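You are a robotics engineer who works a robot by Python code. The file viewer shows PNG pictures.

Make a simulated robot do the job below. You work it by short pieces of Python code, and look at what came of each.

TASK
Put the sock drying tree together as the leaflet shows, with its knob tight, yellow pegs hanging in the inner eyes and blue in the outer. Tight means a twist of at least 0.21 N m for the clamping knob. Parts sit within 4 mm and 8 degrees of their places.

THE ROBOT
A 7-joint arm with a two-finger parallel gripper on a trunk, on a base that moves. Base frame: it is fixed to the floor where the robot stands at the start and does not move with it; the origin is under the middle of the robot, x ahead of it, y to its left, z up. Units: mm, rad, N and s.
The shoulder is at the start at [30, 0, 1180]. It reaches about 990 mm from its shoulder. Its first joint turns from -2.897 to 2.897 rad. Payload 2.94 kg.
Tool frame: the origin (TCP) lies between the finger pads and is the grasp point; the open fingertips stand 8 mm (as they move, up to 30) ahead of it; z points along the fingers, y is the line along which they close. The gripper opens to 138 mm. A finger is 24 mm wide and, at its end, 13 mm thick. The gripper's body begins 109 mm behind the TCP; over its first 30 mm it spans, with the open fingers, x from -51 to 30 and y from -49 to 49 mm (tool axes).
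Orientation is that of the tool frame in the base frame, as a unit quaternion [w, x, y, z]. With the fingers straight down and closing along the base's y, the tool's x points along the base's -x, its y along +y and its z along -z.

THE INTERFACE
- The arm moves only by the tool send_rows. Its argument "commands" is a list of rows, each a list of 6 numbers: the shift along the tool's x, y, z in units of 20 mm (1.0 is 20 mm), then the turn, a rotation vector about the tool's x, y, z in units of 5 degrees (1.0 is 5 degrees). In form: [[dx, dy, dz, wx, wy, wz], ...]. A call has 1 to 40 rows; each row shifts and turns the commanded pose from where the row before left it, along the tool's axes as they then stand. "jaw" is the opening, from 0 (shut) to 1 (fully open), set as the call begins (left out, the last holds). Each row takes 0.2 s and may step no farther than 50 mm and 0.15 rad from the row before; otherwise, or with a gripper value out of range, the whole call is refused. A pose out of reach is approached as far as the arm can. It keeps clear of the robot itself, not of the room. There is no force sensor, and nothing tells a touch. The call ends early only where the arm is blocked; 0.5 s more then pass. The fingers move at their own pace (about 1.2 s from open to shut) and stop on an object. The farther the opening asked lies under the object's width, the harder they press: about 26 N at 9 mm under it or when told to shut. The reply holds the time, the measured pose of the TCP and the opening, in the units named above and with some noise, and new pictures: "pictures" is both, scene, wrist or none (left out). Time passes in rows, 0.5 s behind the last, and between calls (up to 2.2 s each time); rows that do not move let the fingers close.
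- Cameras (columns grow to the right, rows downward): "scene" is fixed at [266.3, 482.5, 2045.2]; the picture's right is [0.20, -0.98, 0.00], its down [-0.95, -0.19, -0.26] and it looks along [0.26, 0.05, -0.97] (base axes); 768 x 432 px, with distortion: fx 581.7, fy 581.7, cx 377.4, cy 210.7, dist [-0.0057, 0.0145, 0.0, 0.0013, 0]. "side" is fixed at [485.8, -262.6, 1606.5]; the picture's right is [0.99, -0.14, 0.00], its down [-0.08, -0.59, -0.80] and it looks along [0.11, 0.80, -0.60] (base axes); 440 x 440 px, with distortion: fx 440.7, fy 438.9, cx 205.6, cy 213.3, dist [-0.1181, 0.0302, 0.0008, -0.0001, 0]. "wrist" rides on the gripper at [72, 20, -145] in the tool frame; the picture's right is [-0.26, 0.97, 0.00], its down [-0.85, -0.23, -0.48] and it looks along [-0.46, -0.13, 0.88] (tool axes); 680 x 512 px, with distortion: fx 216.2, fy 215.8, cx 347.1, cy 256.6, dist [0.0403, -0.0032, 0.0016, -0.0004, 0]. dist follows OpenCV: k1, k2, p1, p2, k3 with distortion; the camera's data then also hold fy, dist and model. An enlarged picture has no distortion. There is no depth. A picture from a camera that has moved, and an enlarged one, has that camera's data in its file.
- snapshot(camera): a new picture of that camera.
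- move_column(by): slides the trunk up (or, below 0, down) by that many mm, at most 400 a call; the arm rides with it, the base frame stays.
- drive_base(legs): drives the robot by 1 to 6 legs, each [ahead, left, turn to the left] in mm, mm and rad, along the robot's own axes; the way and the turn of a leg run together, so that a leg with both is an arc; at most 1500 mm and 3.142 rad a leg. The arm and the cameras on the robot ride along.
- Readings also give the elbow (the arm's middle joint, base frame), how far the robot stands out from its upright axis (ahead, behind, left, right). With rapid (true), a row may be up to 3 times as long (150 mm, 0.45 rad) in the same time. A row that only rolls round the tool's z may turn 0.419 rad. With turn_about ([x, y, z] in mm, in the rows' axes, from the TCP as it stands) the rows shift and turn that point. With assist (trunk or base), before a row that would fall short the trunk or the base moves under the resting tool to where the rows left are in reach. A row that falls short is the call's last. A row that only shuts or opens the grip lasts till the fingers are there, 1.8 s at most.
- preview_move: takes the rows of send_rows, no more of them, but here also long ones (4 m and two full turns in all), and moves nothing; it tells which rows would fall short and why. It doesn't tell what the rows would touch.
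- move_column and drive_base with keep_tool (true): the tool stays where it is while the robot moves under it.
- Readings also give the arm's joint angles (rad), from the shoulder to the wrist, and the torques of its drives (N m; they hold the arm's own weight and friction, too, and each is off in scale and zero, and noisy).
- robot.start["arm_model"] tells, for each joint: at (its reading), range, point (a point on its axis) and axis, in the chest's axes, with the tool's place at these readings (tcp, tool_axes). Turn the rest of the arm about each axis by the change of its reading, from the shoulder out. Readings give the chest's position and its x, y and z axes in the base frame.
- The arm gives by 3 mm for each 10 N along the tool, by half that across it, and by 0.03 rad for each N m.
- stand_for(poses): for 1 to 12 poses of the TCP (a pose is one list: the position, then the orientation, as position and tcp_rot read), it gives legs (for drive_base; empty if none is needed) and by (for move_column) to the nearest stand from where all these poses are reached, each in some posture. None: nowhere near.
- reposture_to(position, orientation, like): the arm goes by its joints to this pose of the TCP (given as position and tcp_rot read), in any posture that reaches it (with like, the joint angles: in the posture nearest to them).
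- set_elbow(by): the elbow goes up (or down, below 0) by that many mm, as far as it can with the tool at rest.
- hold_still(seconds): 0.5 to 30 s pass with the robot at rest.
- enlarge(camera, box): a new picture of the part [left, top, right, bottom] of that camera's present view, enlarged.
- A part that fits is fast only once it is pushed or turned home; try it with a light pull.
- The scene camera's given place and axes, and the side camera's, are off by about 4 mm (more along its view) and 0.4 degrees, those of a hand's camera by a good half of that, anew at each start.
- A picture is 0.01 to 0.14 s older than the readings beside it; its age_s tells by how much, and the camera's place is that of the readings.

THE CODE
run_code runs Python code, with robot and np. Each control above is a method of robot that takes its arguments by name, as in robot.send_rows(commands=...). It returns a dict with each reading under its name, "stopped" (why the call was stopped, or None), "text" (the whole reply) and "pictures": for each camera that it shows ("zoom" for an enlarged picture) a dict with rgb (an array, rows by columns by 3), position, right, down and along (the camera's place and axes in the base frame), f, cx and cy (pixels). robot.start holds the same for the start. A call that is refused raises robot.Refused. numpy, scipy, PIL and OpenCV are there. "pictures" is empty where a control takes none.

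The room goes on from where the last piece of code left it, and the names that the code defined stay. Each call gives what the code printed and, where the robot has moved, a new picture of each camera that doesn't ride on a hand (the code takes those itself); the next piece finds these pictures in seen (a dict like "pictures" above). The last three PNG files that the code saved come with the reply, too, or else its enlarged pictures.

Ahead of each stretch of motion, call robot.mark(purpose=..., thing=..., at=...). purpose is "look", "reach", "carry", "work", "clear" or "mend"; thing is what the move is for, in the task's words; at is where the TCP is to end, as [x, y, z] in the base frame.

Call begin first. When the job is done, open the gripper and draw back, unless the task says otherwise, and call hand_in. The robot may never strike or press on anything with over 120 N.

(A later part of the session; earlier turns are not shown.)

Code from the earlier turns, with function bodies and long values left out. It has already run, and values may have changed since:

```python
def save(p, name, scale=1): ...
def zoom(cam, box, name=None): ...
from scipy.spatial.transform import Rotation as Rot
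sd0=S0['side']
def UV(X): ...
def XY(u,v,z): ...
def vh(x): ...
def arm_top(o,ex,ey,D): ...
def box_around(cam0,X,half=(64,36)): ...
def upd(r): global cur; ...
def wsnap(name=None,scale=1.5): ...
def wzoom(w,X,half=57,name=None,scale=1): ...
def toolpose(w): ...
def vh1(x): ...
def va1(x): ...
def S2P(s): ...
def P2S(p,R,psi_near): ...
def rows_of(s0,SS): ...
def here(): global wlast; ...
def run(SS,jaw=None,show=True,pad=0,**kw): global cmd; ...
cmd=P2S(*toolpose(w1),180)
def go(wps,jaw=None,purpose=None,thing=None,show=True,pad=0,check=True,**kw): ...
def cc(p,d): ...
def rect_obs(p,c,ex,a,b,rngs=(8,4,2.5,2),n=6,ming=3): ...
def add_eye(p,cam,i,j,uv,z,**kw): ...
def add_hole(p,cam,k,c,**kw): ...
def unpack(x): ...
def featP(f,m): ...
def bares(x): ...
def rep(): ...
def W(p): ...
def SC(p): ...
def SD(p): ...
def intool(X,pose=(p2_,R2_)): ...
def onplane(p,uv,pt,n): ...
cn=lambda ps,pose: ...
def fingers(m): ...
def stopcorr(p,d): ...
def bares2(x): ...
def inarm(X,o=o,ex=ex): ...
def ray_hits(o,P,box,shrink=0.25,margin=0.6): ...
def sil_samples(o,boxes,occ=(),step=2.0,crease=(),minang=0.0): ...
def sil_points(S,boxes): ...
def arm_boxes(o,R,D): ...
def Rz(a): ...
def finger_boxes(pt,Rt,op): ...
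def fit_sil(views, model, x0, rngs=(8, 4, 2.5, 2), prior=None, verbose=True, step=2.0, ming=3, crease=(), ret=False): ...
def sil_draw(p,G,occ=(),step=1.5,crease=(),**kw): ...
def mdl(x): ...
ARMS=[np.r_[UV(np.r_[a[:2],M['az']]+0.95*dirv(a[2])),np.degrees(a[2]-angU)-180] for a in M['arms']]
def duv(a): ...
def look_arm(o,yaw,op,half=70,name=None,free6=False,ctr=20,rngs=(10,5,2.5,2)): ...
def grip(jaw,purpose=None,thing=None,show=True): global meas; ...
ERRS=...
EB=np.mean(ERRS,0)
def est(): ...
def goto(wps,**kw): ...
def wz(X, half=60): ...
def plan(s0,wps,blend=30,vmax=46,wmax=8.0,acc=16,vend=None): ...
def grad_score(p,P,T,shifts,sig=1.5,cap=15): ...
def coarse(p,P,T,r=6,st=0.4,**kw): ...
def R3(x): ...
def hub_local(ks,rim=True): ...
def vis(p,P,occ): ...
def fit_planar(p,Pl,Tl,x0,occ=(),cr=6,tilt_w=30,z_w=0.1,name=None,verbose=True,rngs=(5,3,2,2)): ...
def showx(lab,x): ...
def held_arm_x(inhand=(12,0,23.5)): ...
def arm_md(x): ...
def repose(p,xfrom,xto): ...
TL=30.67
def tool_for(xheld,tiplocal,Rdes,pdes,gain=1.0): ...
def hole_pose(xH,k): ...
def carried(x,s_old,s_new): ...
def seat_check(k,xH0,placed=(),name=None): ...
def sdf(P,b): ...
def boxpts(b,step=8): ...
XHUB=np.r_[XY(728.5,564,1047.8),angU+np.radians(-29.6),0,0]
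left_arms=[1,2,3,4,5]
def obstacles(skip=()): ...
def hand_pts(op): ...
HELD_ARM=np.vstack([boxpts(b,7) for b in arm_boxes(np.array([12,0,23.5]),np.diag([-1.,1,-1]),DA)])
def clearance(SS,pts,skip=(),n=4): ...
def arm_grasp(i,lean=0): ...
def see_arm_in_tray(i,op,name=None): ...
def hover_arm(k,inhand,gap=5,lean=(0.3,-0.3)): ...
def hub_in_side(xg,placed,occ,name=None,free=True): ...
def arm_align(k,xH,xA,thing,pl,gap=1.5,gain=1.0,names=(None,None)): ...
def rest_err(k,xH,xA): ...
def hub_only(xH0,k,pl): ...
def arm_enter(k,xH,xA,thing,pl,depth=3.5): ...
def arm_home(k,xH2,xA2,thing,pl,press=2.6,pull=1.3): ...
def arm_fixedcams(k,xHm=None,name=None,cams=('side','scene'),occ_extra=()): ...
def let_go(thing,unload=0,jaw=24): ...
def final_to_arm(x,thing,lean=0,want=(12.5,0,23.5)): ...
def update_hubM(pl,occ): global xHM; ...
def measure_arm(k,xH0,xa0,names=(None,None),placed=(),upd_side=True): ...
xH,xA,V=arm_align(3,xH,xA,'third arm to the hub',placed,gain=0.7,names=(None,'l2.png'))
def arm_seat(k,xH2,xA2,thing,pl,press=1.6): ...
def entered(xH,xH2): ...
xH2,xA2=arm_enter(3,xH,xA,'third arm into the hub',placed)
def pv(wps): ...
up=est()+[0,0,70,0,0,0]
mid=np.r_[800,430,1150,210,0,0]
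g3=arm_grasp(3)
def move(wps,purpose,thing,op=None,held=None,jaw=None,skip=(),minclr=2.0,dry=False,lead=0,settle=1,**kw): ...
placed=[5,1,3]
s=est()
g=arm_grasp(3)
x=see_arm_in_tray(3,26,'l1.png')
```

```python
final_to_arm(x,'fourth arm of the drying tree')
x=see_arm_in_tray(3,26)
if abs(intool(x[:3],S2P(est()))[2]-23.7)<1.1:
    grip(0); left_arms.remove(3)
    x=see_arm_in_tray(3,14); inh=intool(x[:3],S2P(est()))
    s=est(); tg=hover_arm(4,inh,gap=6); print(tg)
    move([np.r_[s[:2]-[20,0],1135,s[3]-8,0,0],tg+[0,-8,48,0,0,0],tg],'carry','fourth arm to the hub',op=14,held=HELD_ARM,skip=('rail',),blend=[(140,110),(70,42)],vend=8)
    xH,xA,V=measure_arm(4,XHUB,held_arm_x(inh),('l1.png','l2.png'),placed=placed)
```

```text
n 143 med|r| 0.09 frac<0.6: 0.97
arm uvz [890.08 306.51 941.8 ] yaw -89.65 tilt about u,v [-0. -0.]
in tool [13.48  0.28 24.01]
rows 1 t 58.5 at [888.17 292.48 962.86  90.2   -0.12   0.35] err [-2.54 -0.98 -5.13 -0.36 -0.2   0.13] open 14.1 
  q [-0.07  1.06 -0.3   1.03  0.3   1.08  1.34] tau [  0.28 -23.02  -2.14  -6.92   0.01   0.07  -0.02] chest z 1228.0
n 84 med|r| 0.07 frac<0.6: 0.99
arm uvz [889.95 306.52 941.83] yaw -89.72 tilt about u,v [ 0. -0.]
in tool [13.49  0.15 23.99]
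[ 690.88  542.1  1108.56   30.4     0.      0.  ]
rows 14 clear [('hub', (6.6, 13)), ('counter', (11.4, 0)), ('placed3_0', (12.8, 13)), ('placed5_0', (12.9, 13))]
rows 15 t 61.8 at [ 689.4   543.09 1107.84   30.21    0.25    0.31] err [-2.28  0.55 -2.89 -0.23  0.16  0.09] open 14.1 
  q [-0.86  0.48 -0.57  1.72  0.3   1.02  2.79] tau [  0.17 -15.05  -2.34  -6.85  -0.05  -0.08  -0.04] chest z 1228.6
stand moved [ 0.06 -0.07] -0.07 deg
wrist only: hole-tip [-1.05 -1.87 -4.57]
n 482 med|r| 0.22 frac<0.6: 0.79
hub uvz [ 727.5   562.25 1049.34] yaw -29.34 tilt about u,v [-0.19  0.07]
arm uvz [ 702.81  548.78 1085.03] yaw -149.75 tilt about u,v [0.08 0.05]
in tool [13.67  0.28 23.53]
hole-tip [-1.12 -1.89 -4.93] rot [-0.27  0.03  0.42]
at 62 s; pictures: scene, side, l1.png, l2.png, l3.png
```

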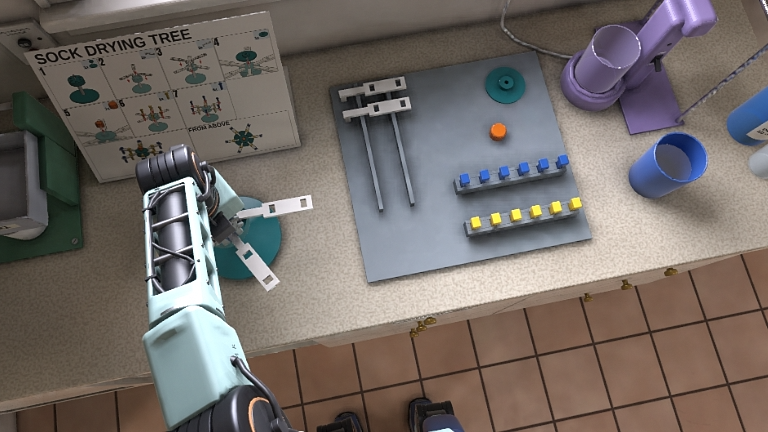

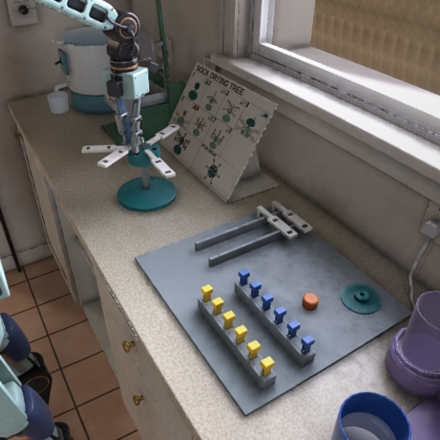

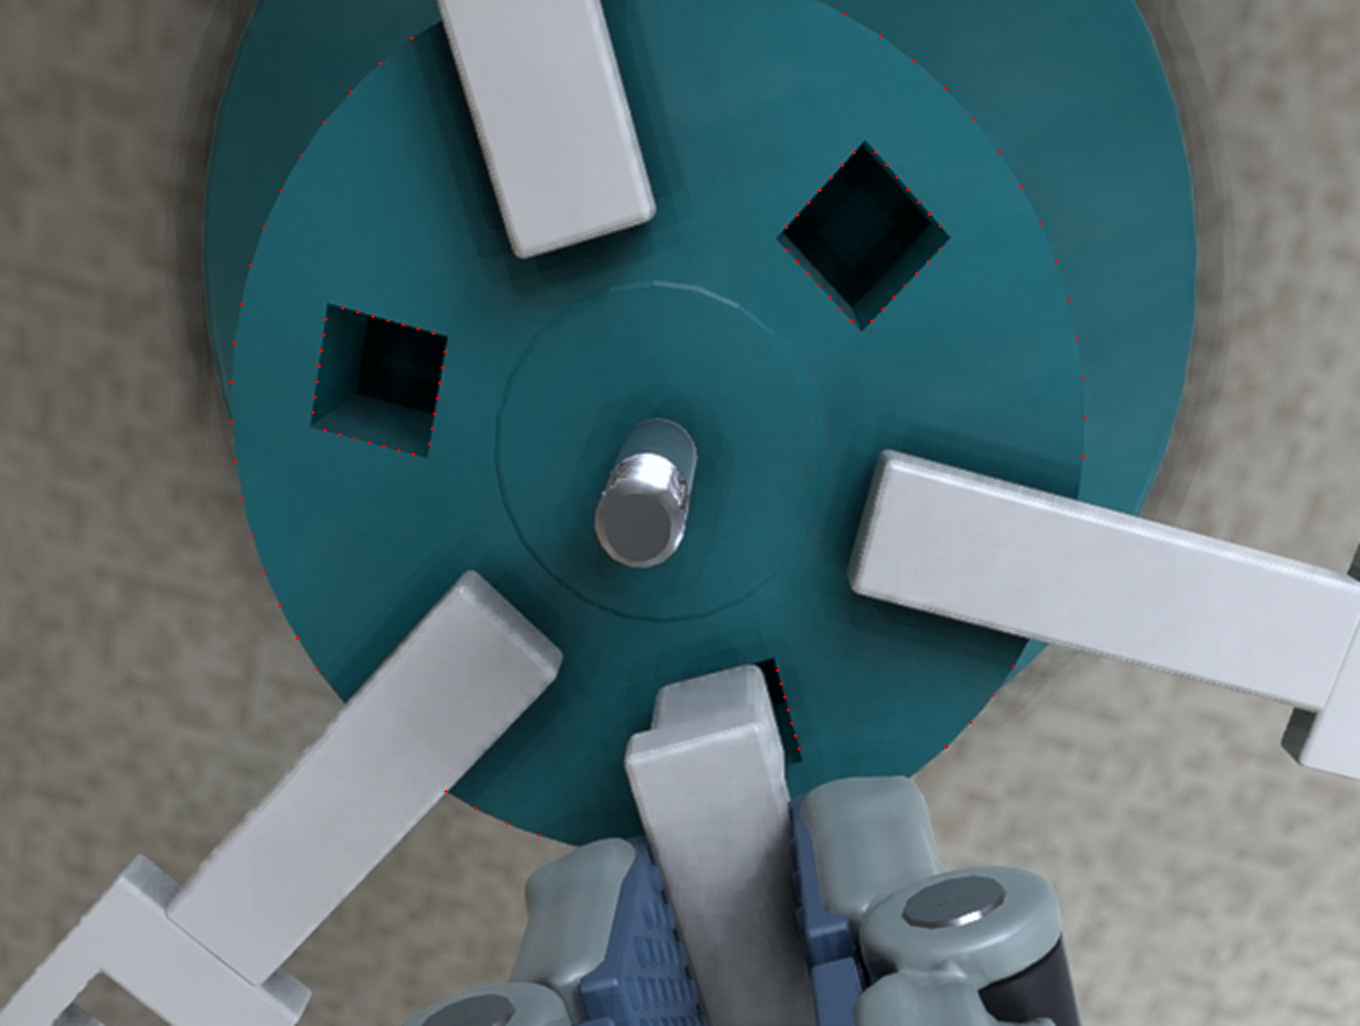

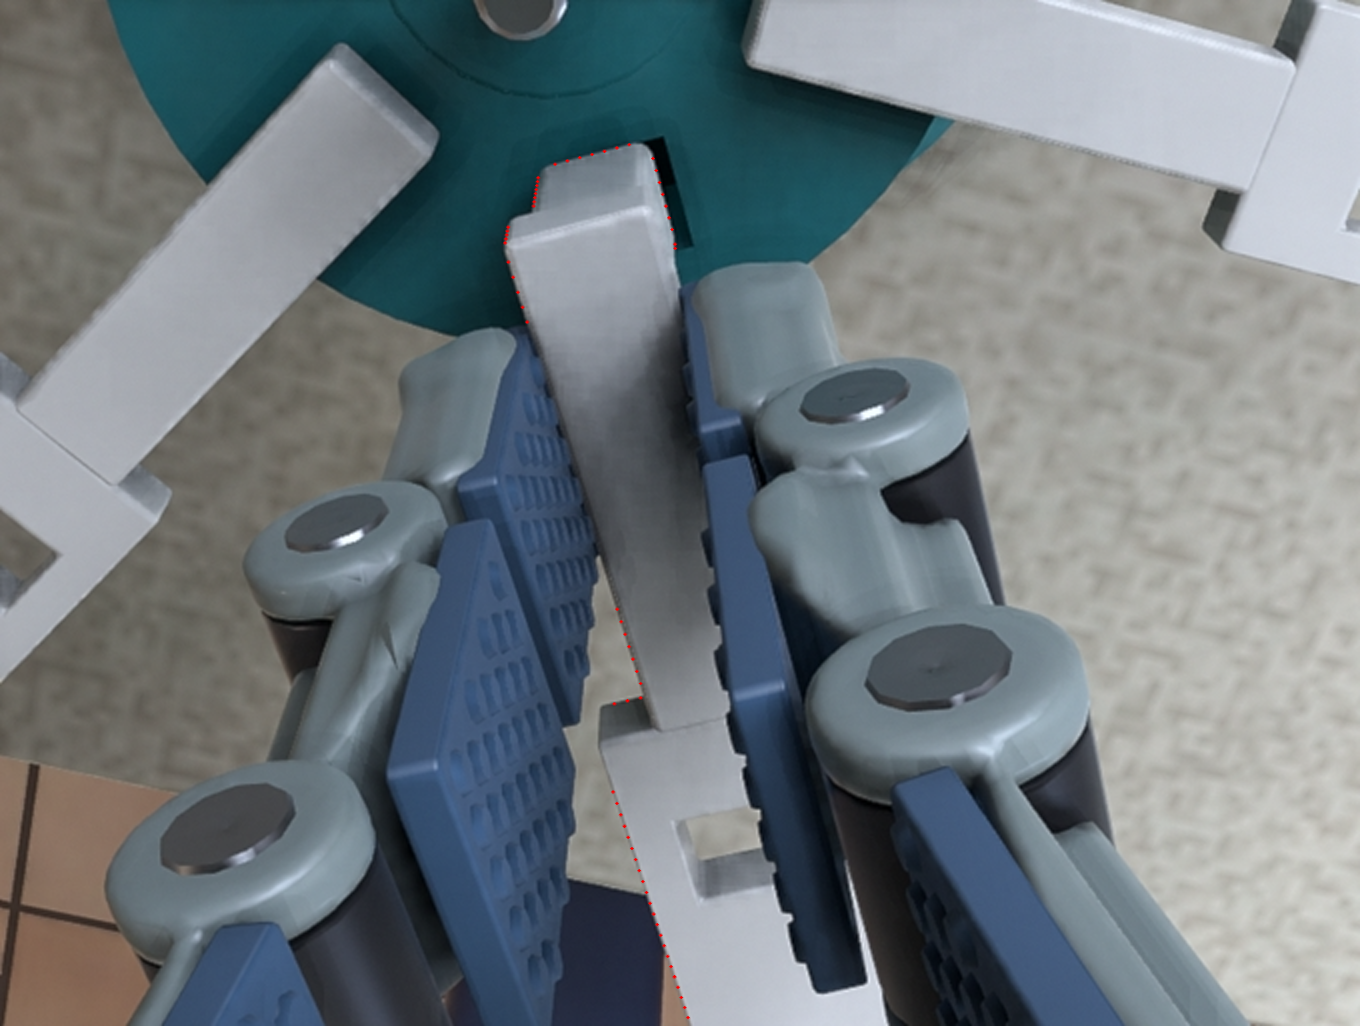

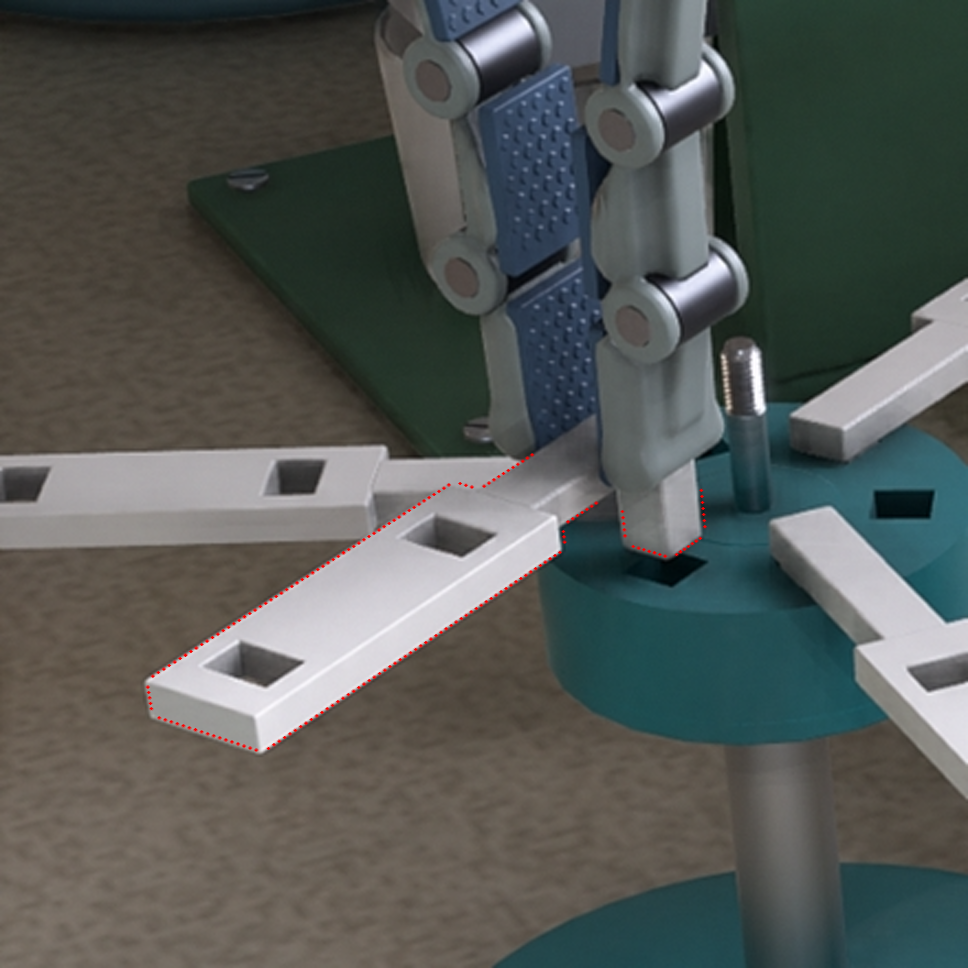

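```python
Pl,Tl=hub_local([0,2,4]); sv=V[1][0]
occ=V[1][1]+arm_md(xA)[0]
xx=fit_planar(sv,Pl,Tl,xH,occ=occ,cr=2,tilt_w=1e4,z_w=100,name='l1.png'); print('hub in side vs wrist',UV(xx[:3]-xH[:3]))
xs_only=fit_sil([V[1]],arm_md,xA,rngs=(4,2.5,2),step=1.2,prior=lambda x:np.r_[(x[3:]-xA[3:])*300,(x[2]-xA[2])*100]); print('arm in side vs fit',UV(xs_only[:3]-xA[:3]))
print(sv['age_s'],V[0][0]['age_s'])
```

```text
n 70 med|r| 0.08 [67] of [78]
hub in side vs wrist [-0.03  0.43  0.  ]
n 243 med|r| 0.05 frac<0.6: 0.98
arm in side vs fit [-0.91 -0.46 -0.  ]
0.085 0.019
at 62 s; pictures: l1.png
```

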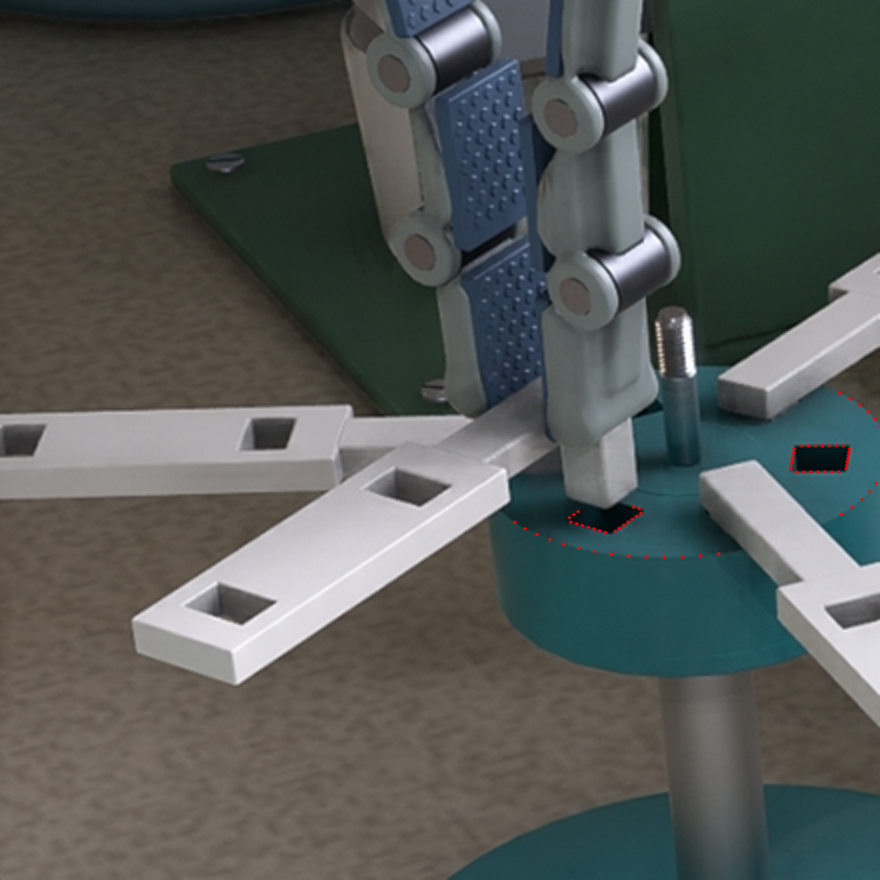

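```python
def arm_align(k,xH,xA,thing,pl,gap=1.5,gain=0.7,names=(None,None),bias=(0,0)):
    Rk,ph=hole_pose(xH,k); s_old=est()
    t1=tool_for(xA,[0,0,-TL],Rk,ph+[0,0,gap],gain=gain)+np.r_[bias,0,0,0,0]
    robot.mark(purpose='carry',thing=thing,at=[float(x) for x in S2P(t1)[0]])
    run([cmd+(t1-EB-cmd)*0.6,t1-EB,t1-EB],show=False)
    xH,xA,V=measure_arm(k,xH,carried(xA,s_old,est()),names,placed=pl)
    xs_only=fit_sil([V[1]],arm_md,xA,rngs=(4,2.5,2),step=1.2,prior=lambda x:np.r_[(x[3:]-xA[3:])*300,(x[2]-xA[2])*100],verbose=False); print('arm in side vs fit',UV(xs_only[:3]-xA[:3]))
    return xH,xA,V
xH,xA,V=arm_align(4,xH,xA,'fourth arm to the hub',placed,bias=(0.4,0),names=(None,'l2.png'))
```

```text
stand moved [ 0.01 -0.03] 0.15 deg
wrist only: hole-tip [-0.77 -0.68 -0.66]
n 478 med|r| 0.18 frac<0.6: 0.73
hub uvz [ 727.16  561.45 1049.98] yaw -29.58 tilt about u,v [-0.02  0.08]
arm uvz [ 702.35  547.04 1081.96] yaw -149.33 tilt about u,v [-0.19  0.41]
in tool [13.91  0.37 23.16]
hole-tip [-0.87 -0.7  -1.27] rot [ 0.17 -0.34 -0.25]
arm in side vs fit [-0.9  -0.48  0.  ]
at 63 s; pictures: scene, side, l2.png, l3.png
```

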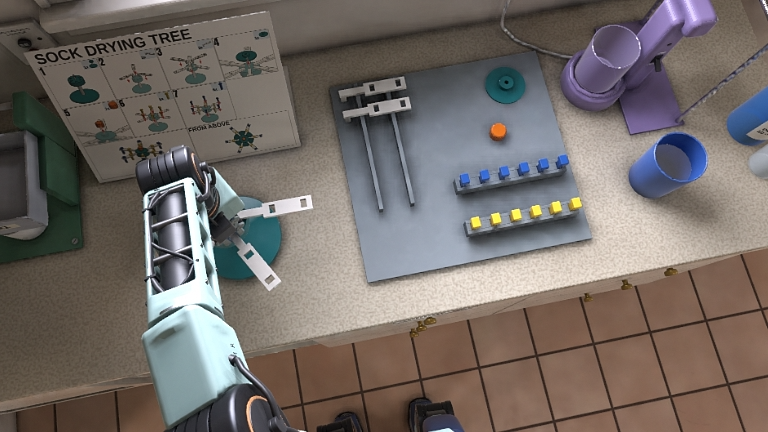

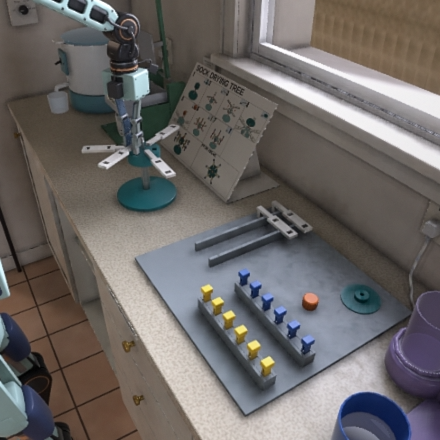

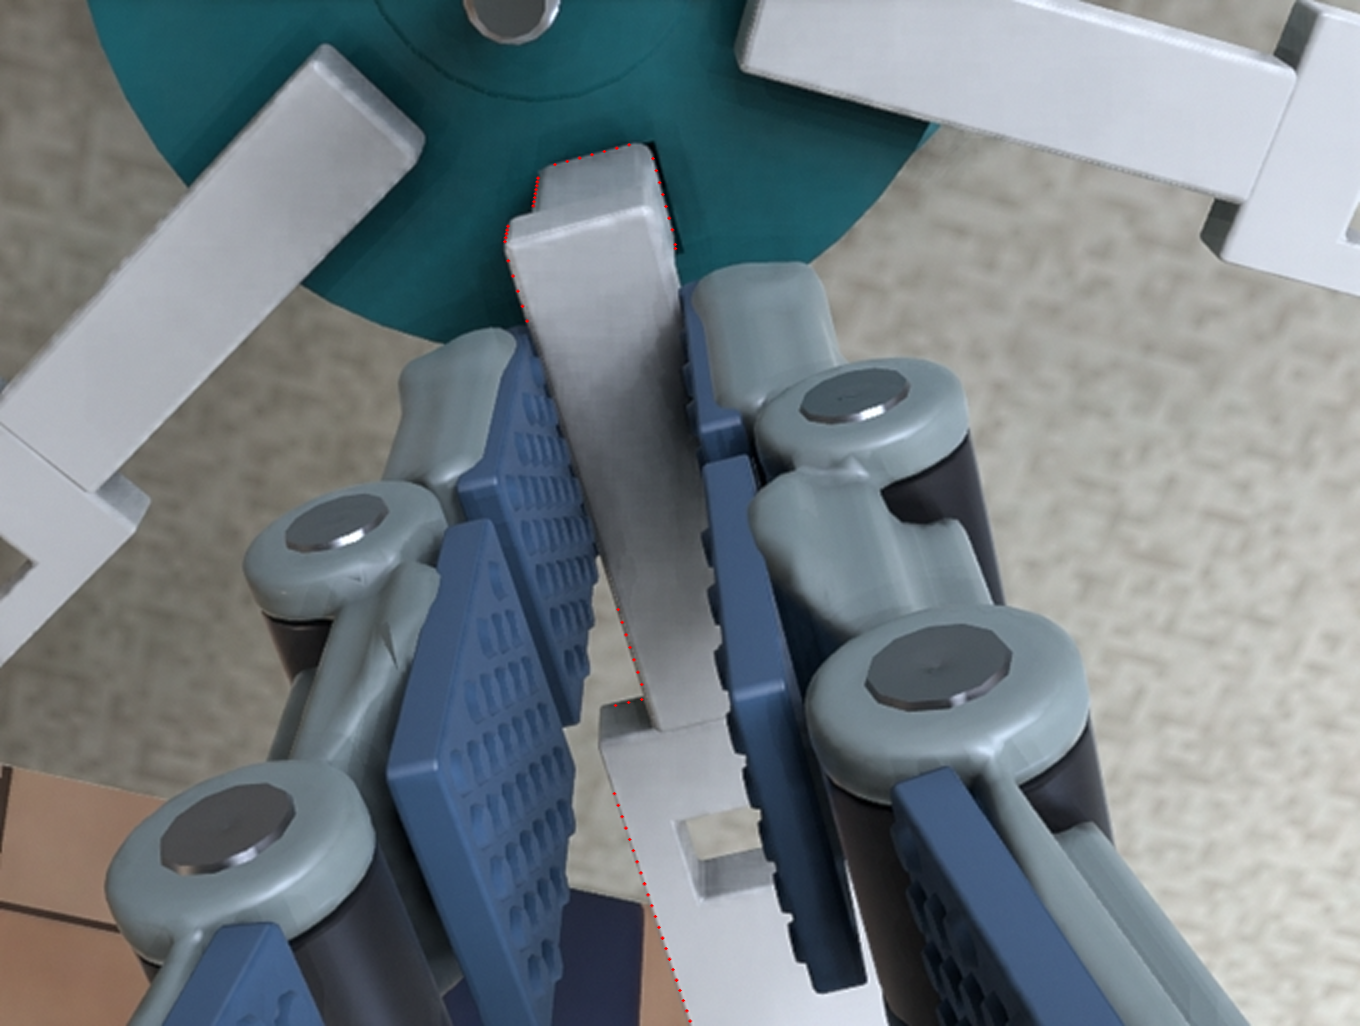

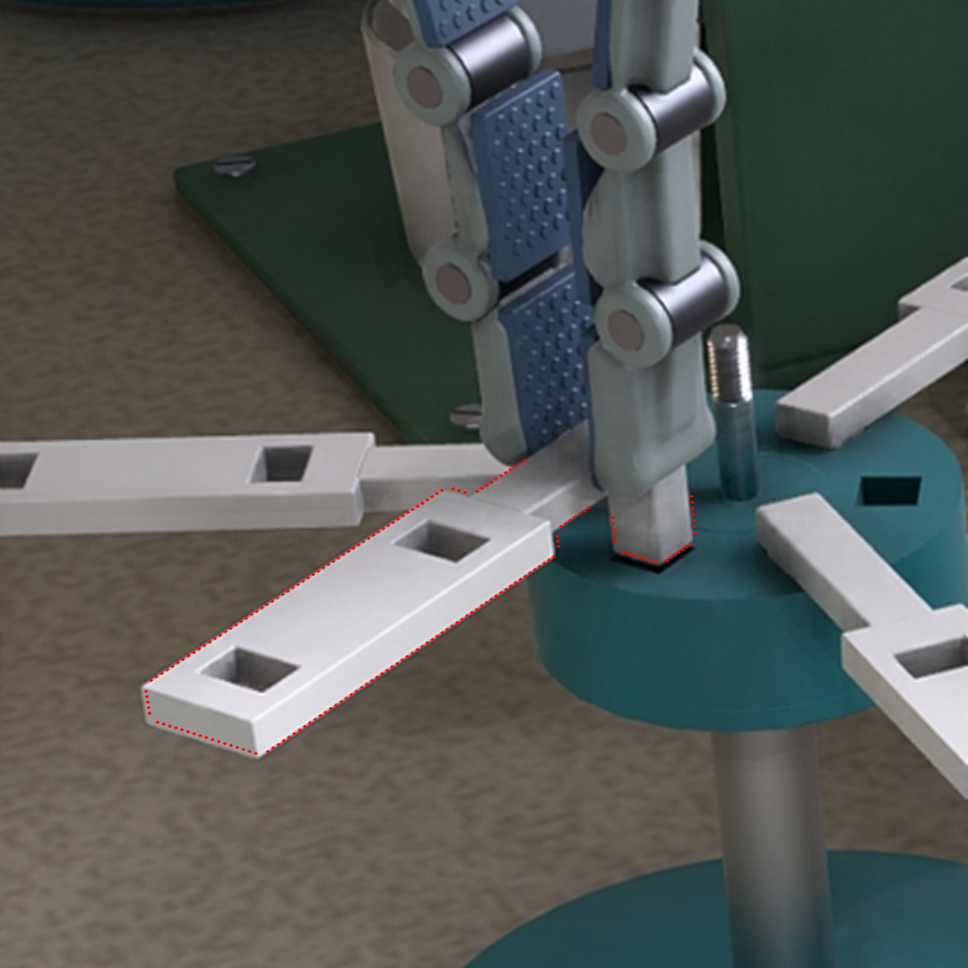

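```python
xA[:3]+=XY(-0.25,-0.15,-0.4); print(rest_err(4,xH,xA))
xH2,xA2=arm_enter(4,xH,xA,'fourth arm into the hub',placed)
print(entered(xH,xH2))
```

```text
[-0.62 -0.55 -0.87]
hub shift in commanded frame [ 0.09  0.89 -3.48] tau [  0.48 -13.61  -2.28  -4.67  -0.29   0.37   0.01]
False
at 63 s; pictures: scene, side, l1.png, l2.png
```

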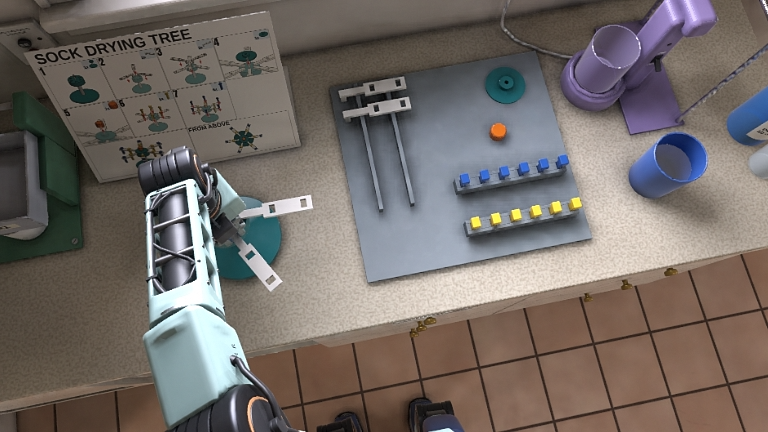

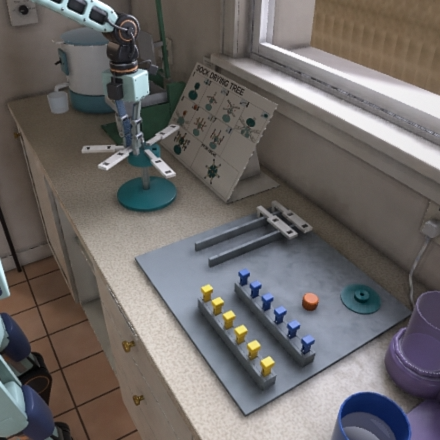

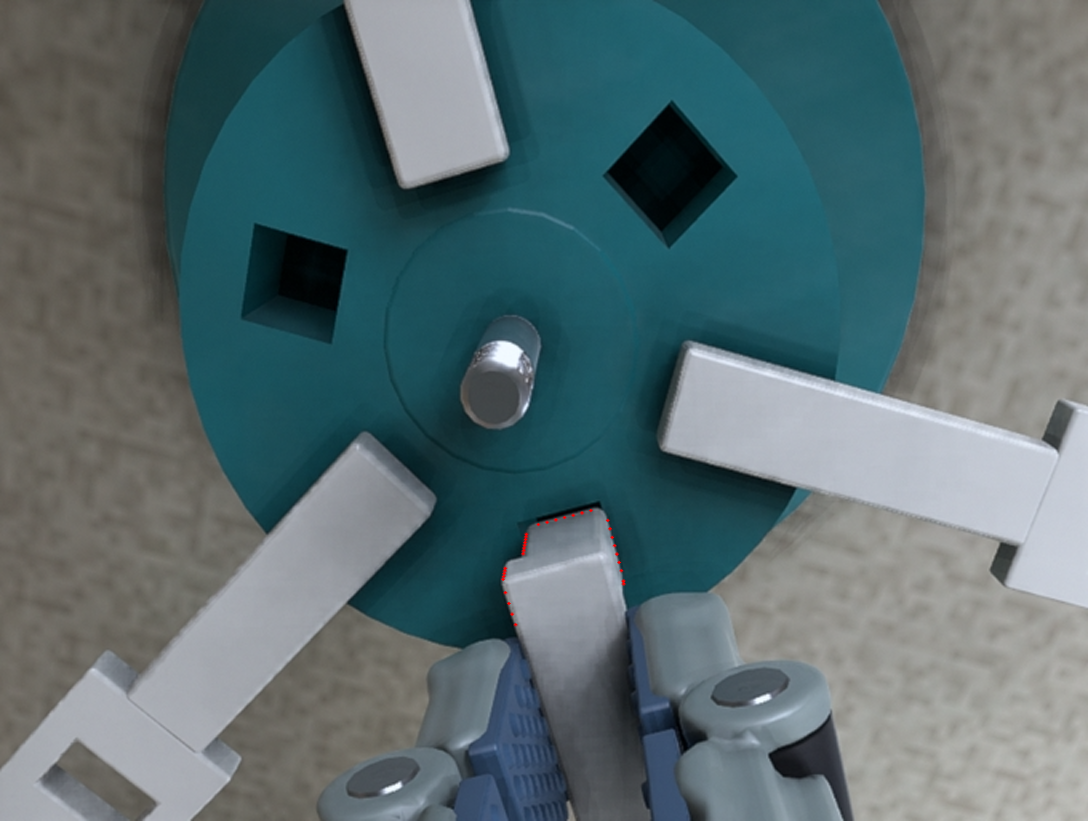

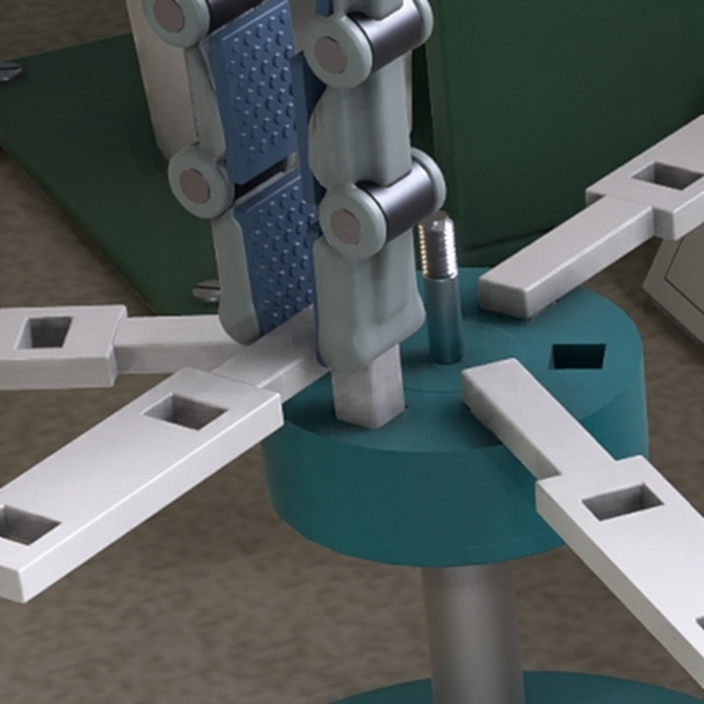

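```python
xH3,xA3,V=measure_arm(4,xH2,xA2,('l1.png','l2.png'),placed=placed,upd_side=False)
```

```text
wrist only: hole-tip [-0.08  0.7   0.29]
n 484 med|r| 0.22 frac<0.6: 0.76
hub uvz [ 727.26  562.33 1046.53] yaw -29.57 tilt about u,v [-0.05  0.32]
arm uvz [ 701.5   546.44 1076.83] yaw -149.40 tilt about u,v [-0.1   0.35]
in tool [13.69  0.29 23.92]
hole-tip [0.05 0.72 0.52] rot [ 0.04 -0.03 -0.17]
at 63 s; pictures: l1.png, l2.png, l3.png
```

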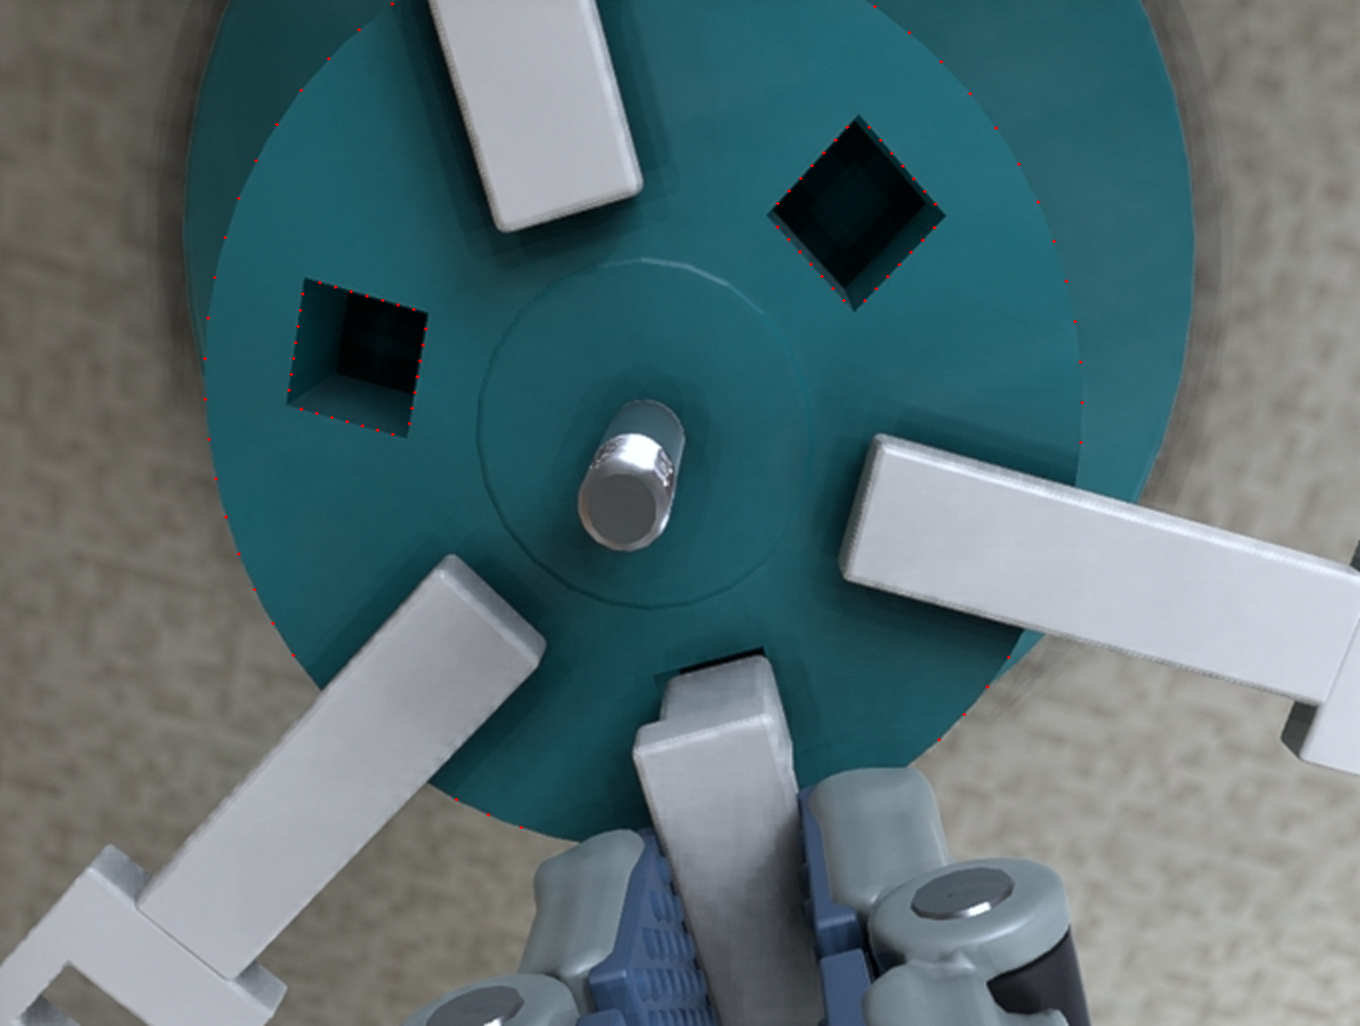

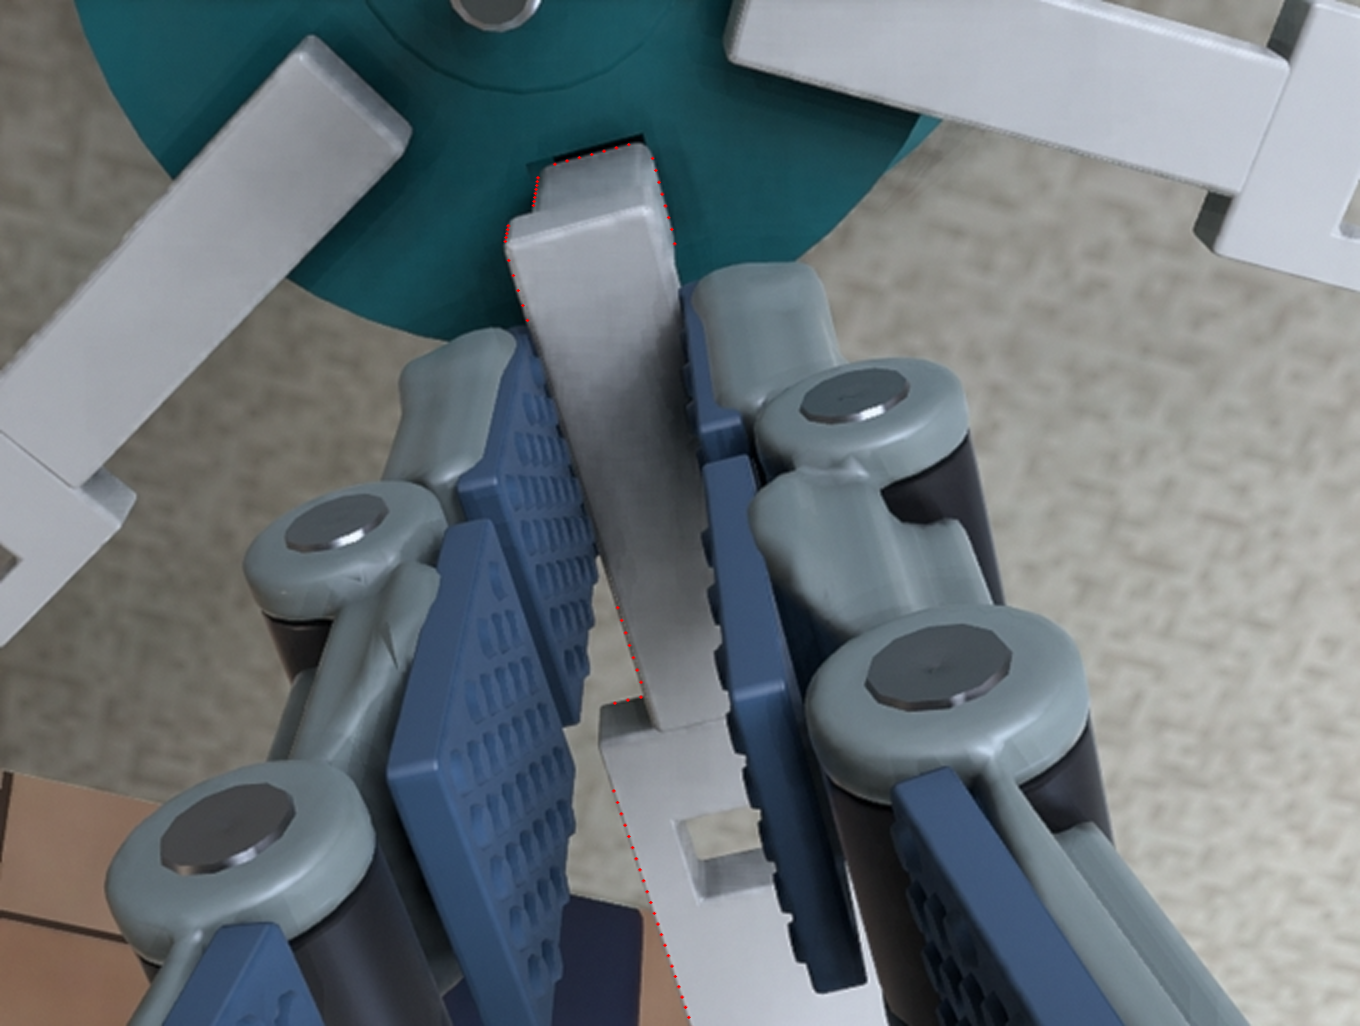

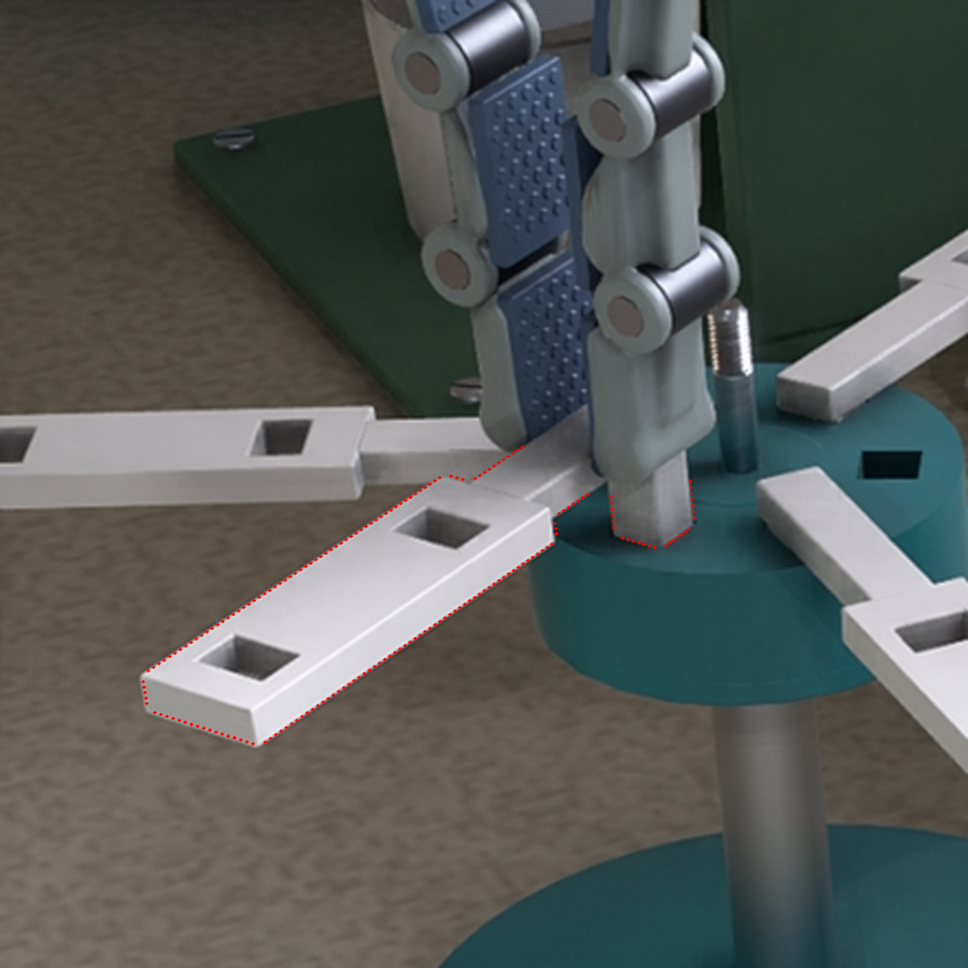

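```python
c0=cmd.copy(); s_old=est()
robot.mark(purpose='mend',thing='fourth arm: slide tenon into its hole',at=[float(x) for x in S2P(s_old+[0,0.9,0,0,0,0])[0]])
run([c0+[0,0.3,2.4,0,0,0],c0+[0,0.95,2.4,0,0,0],c0+[0,0.95,1.5,0,0,0],c0+[0,0.85,0,0,0,0]],show=False)
xH4,zH=hub_only(xH3,4,placed); print('hub shift',UV(xH4[:3]-xH3[:3]),cur['tau']); xA4=carried(xA3,s_old,est()); print(rest_err(4,xH4,xA4))
save(zH,'l1.png',1.6)
if UV(xH4[:3]-xH3[:3])[2]>2: xHs,xs_=arm_seat(4,xH4,xA4,'press fourth arm home',placed)
```

```text
hub shift [ 0.85 -0.08 -0.29] [  0.44 -12.77  -1.87  -4.27  -0.13   0.63  -0.01]
[ 0.91 -0.23  0.25]
at 64 s; pictures: scene, side, l1.png
```

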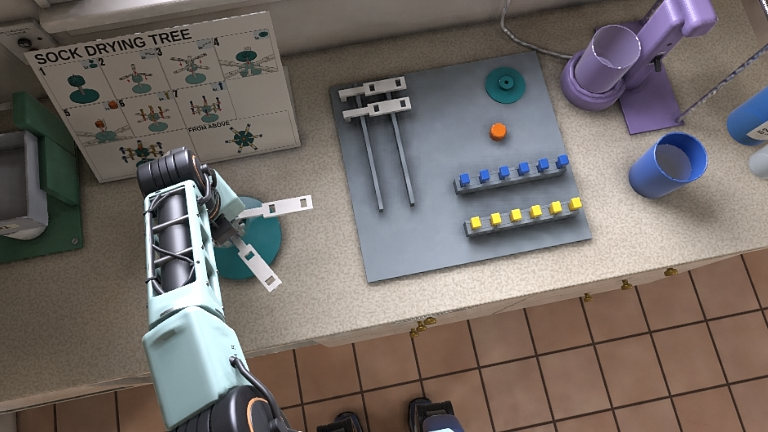

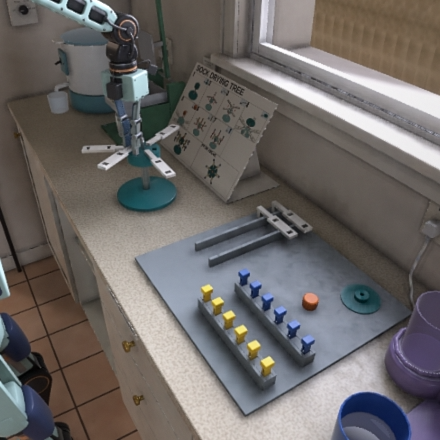

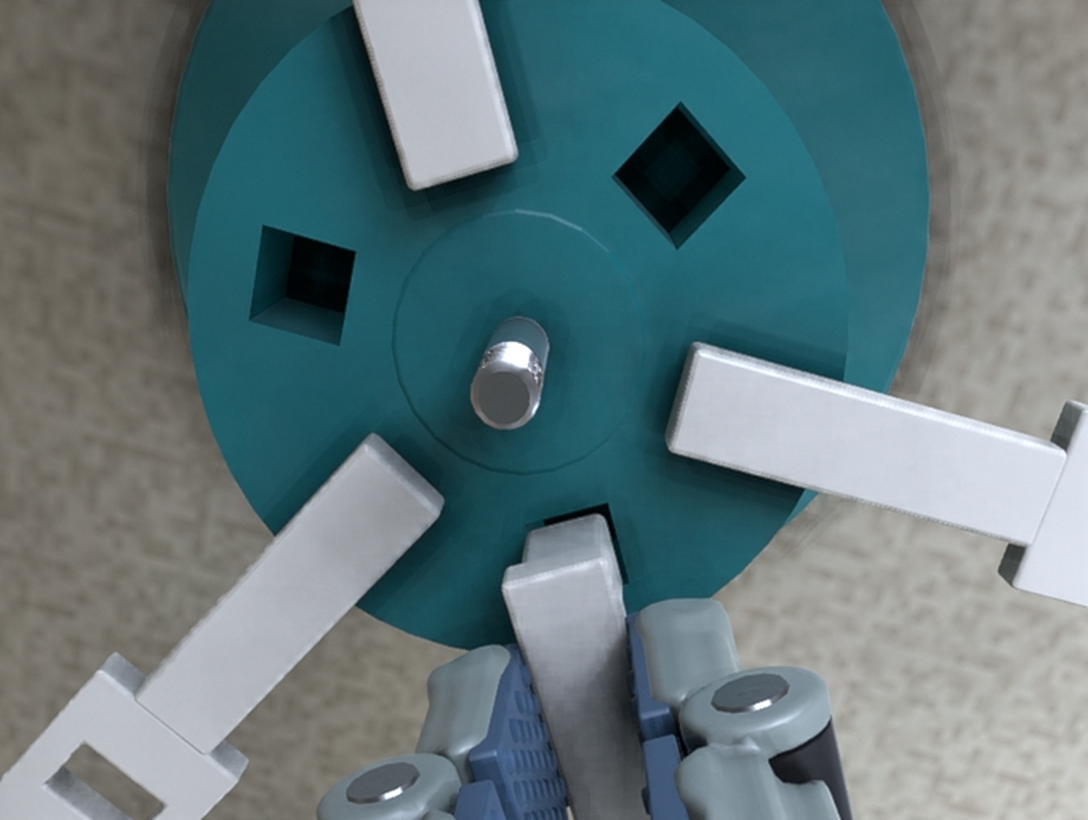

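```python
def wiggle(c,r=0.5,n=5,a0=0,zl=0):
    return [c+np.r_[r*duv(a0+360*i/n),zl,0,0,0] for i in range(n+1)]
c0=cmd.copy(); s_old=est(); e=rest_err(4,xH4,xA4); cc_=c0+[0.75*e[0],e[1],2.3,0,0,0]
robot.mark(purpose='mend',thing='fourth arm: slide tenon into its hole',at=[float(x) for x in S2P(cc_+EB-[0,0,2.3,0,0,0])[0]])
run([c0+[0.2,0,2.3,0,0,0],cc_]+wiggle(cc_,0.5,4,0)[:4]+[cc_+[0,0,-2.3,0,0,0]],show=False)
xH5,zH=hub_only(xH4,4,placed); print('hub shift',UV(xH5[:3]-xH4[:3]),cur['tau']); xA5=carried(xA4,s_old,est()); print(rest_err(4,xH5,xA5))
save(zH,'l1.png',1.6)
if UV(xH5[:3]-xH4[:3])[2]>2: xHs,xs_=arm_seat(4,xH5,xA5,'press fourth arm home',placed)
```

```text
hub shift [-0.21  0.66  0.36] [  1.2  -13.09  -2.45  -4.71  -0.44   0.06   0.02]
[0.   0.68 0.51]
at 66 s; pictures: scene, side, l1.png
```

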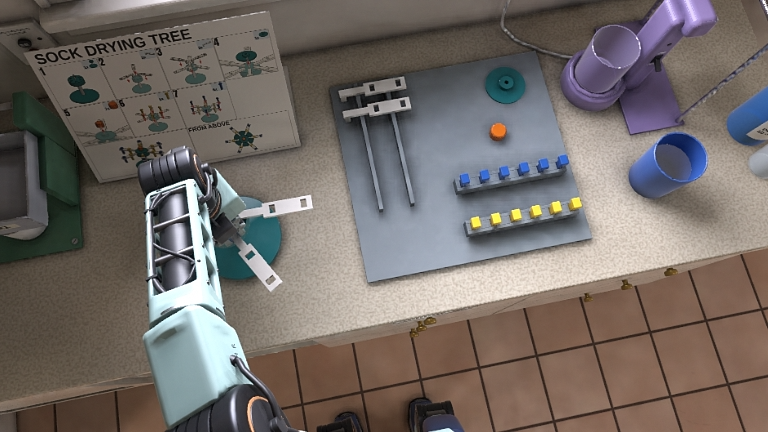

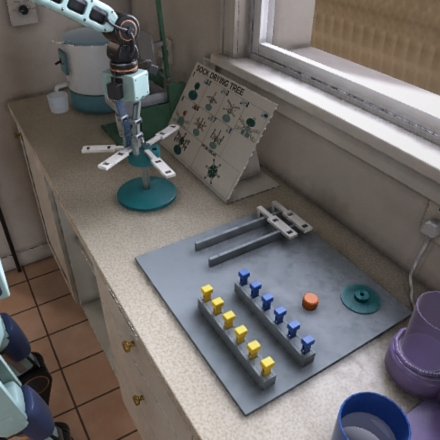

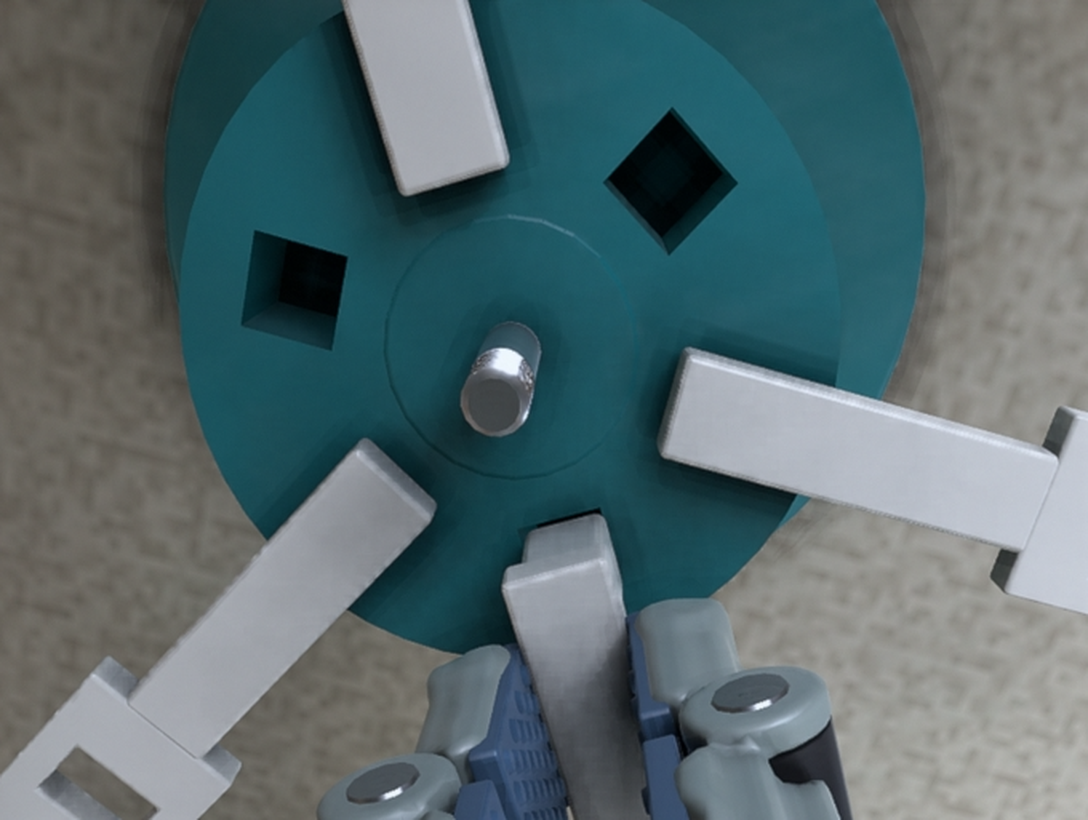

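```python
def tilt_R(Rk,corner,deg):
    # lowers the corner (sa,sb) of a part whose axes are Rk
    sa,sb=corner; d=np.radians(deg) if np.ndim(deg) else np.radians([deg,deg])
    return Rk@Rot.from_rotvec([-sb*d[1],sa*d[0],0]).as_matrix()
def hook_rows(Rk,ph,xheld,tip,corner,steps,deg):
    sa,sb=corner; SS=[]
    for lat,zz_,f in steps:
        SS.append(tool_for(xheld,tip,tilt_R(Rk,corner,np.array(deg)*f),ph+Rk@np.array([sa*lat,sb*lat,zz_]))-EB)
    return np.array(SS)
Rk,ph=hole_pose(xH5,4); e=Rk.T@XY(*rest_err(4,xH5,xA5)); print(e); corner=(np.sign(e[0]),np.sign(e[1]))
ph_free=ph+[0,0,1049.6-xH5[2]]
steps=[(-0.9,-0.6,0.4),(-1.2,-0.2,0.8),(-1.2,-1.2,1),(-0.1,-1.6,1),(1.1,-2.2,1),(0.9,-3.2,0.85),(0.2,-4.2,0.4),(0,-4.6,0.1)]
SS=hook_rows(Rk,ph_free,xA5,[0,0,-TL],corner,steps,3.5); print(SS-cmd)
s_old=est(); robot.mark(purpose='mend',thing='fourth arm: tip its tenon into the hole',at=[float(x) for x in S2P(SS[-1]+EB)[0]])
run(SS,show=False)
xH6,zH=hub_only(np.r_[xH5[:2],1048.5,xH5[3:]],4,placed); print('hub',UV(xH6[:3]),cur['tau']); xA6=carried(xA5,s_old,est()); print(rest_err(4,xH6,xA6))
save(zH,'l1.png',1.6); save(zoom('side',box_around(sd0,ph+[0,0,10],(30,30))),'l2.png',1.6)
```

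```text
[-0.35 -0.59  0.51]
[[-0.03  1.18  3.15 -0.16 -0.33 -1.77]
 [ 0.35  2.61  3.78 -0.15 -0.83 -3.69]
 [ 0.58  3.53  2.87 -0.15 -1.08 -4.65]
 [ 0.97  5.03  2.47 -0.15 -1.08 -4.65]
 [ 1.4   6.68  1.87 -0.15 -1.08 -4.65]
 [ 1.14  5.71  0.8  -0.15 -0.89 -3.93]
 [ 0.35  2.69 -0.45 -0.16 -0.33 -1.77]
 [-0.08  1.04 -1.06 -0.17  0.04 -0.34]]
hub [ 727.73  563.39 1049.11] [  0.66 -15.44  -2.5   -7.11  -0.31   0.2    0.07]
[-0.06  0.34  3.93]
at 68 s; pictures: scene, side, l1.png, l2.png
```

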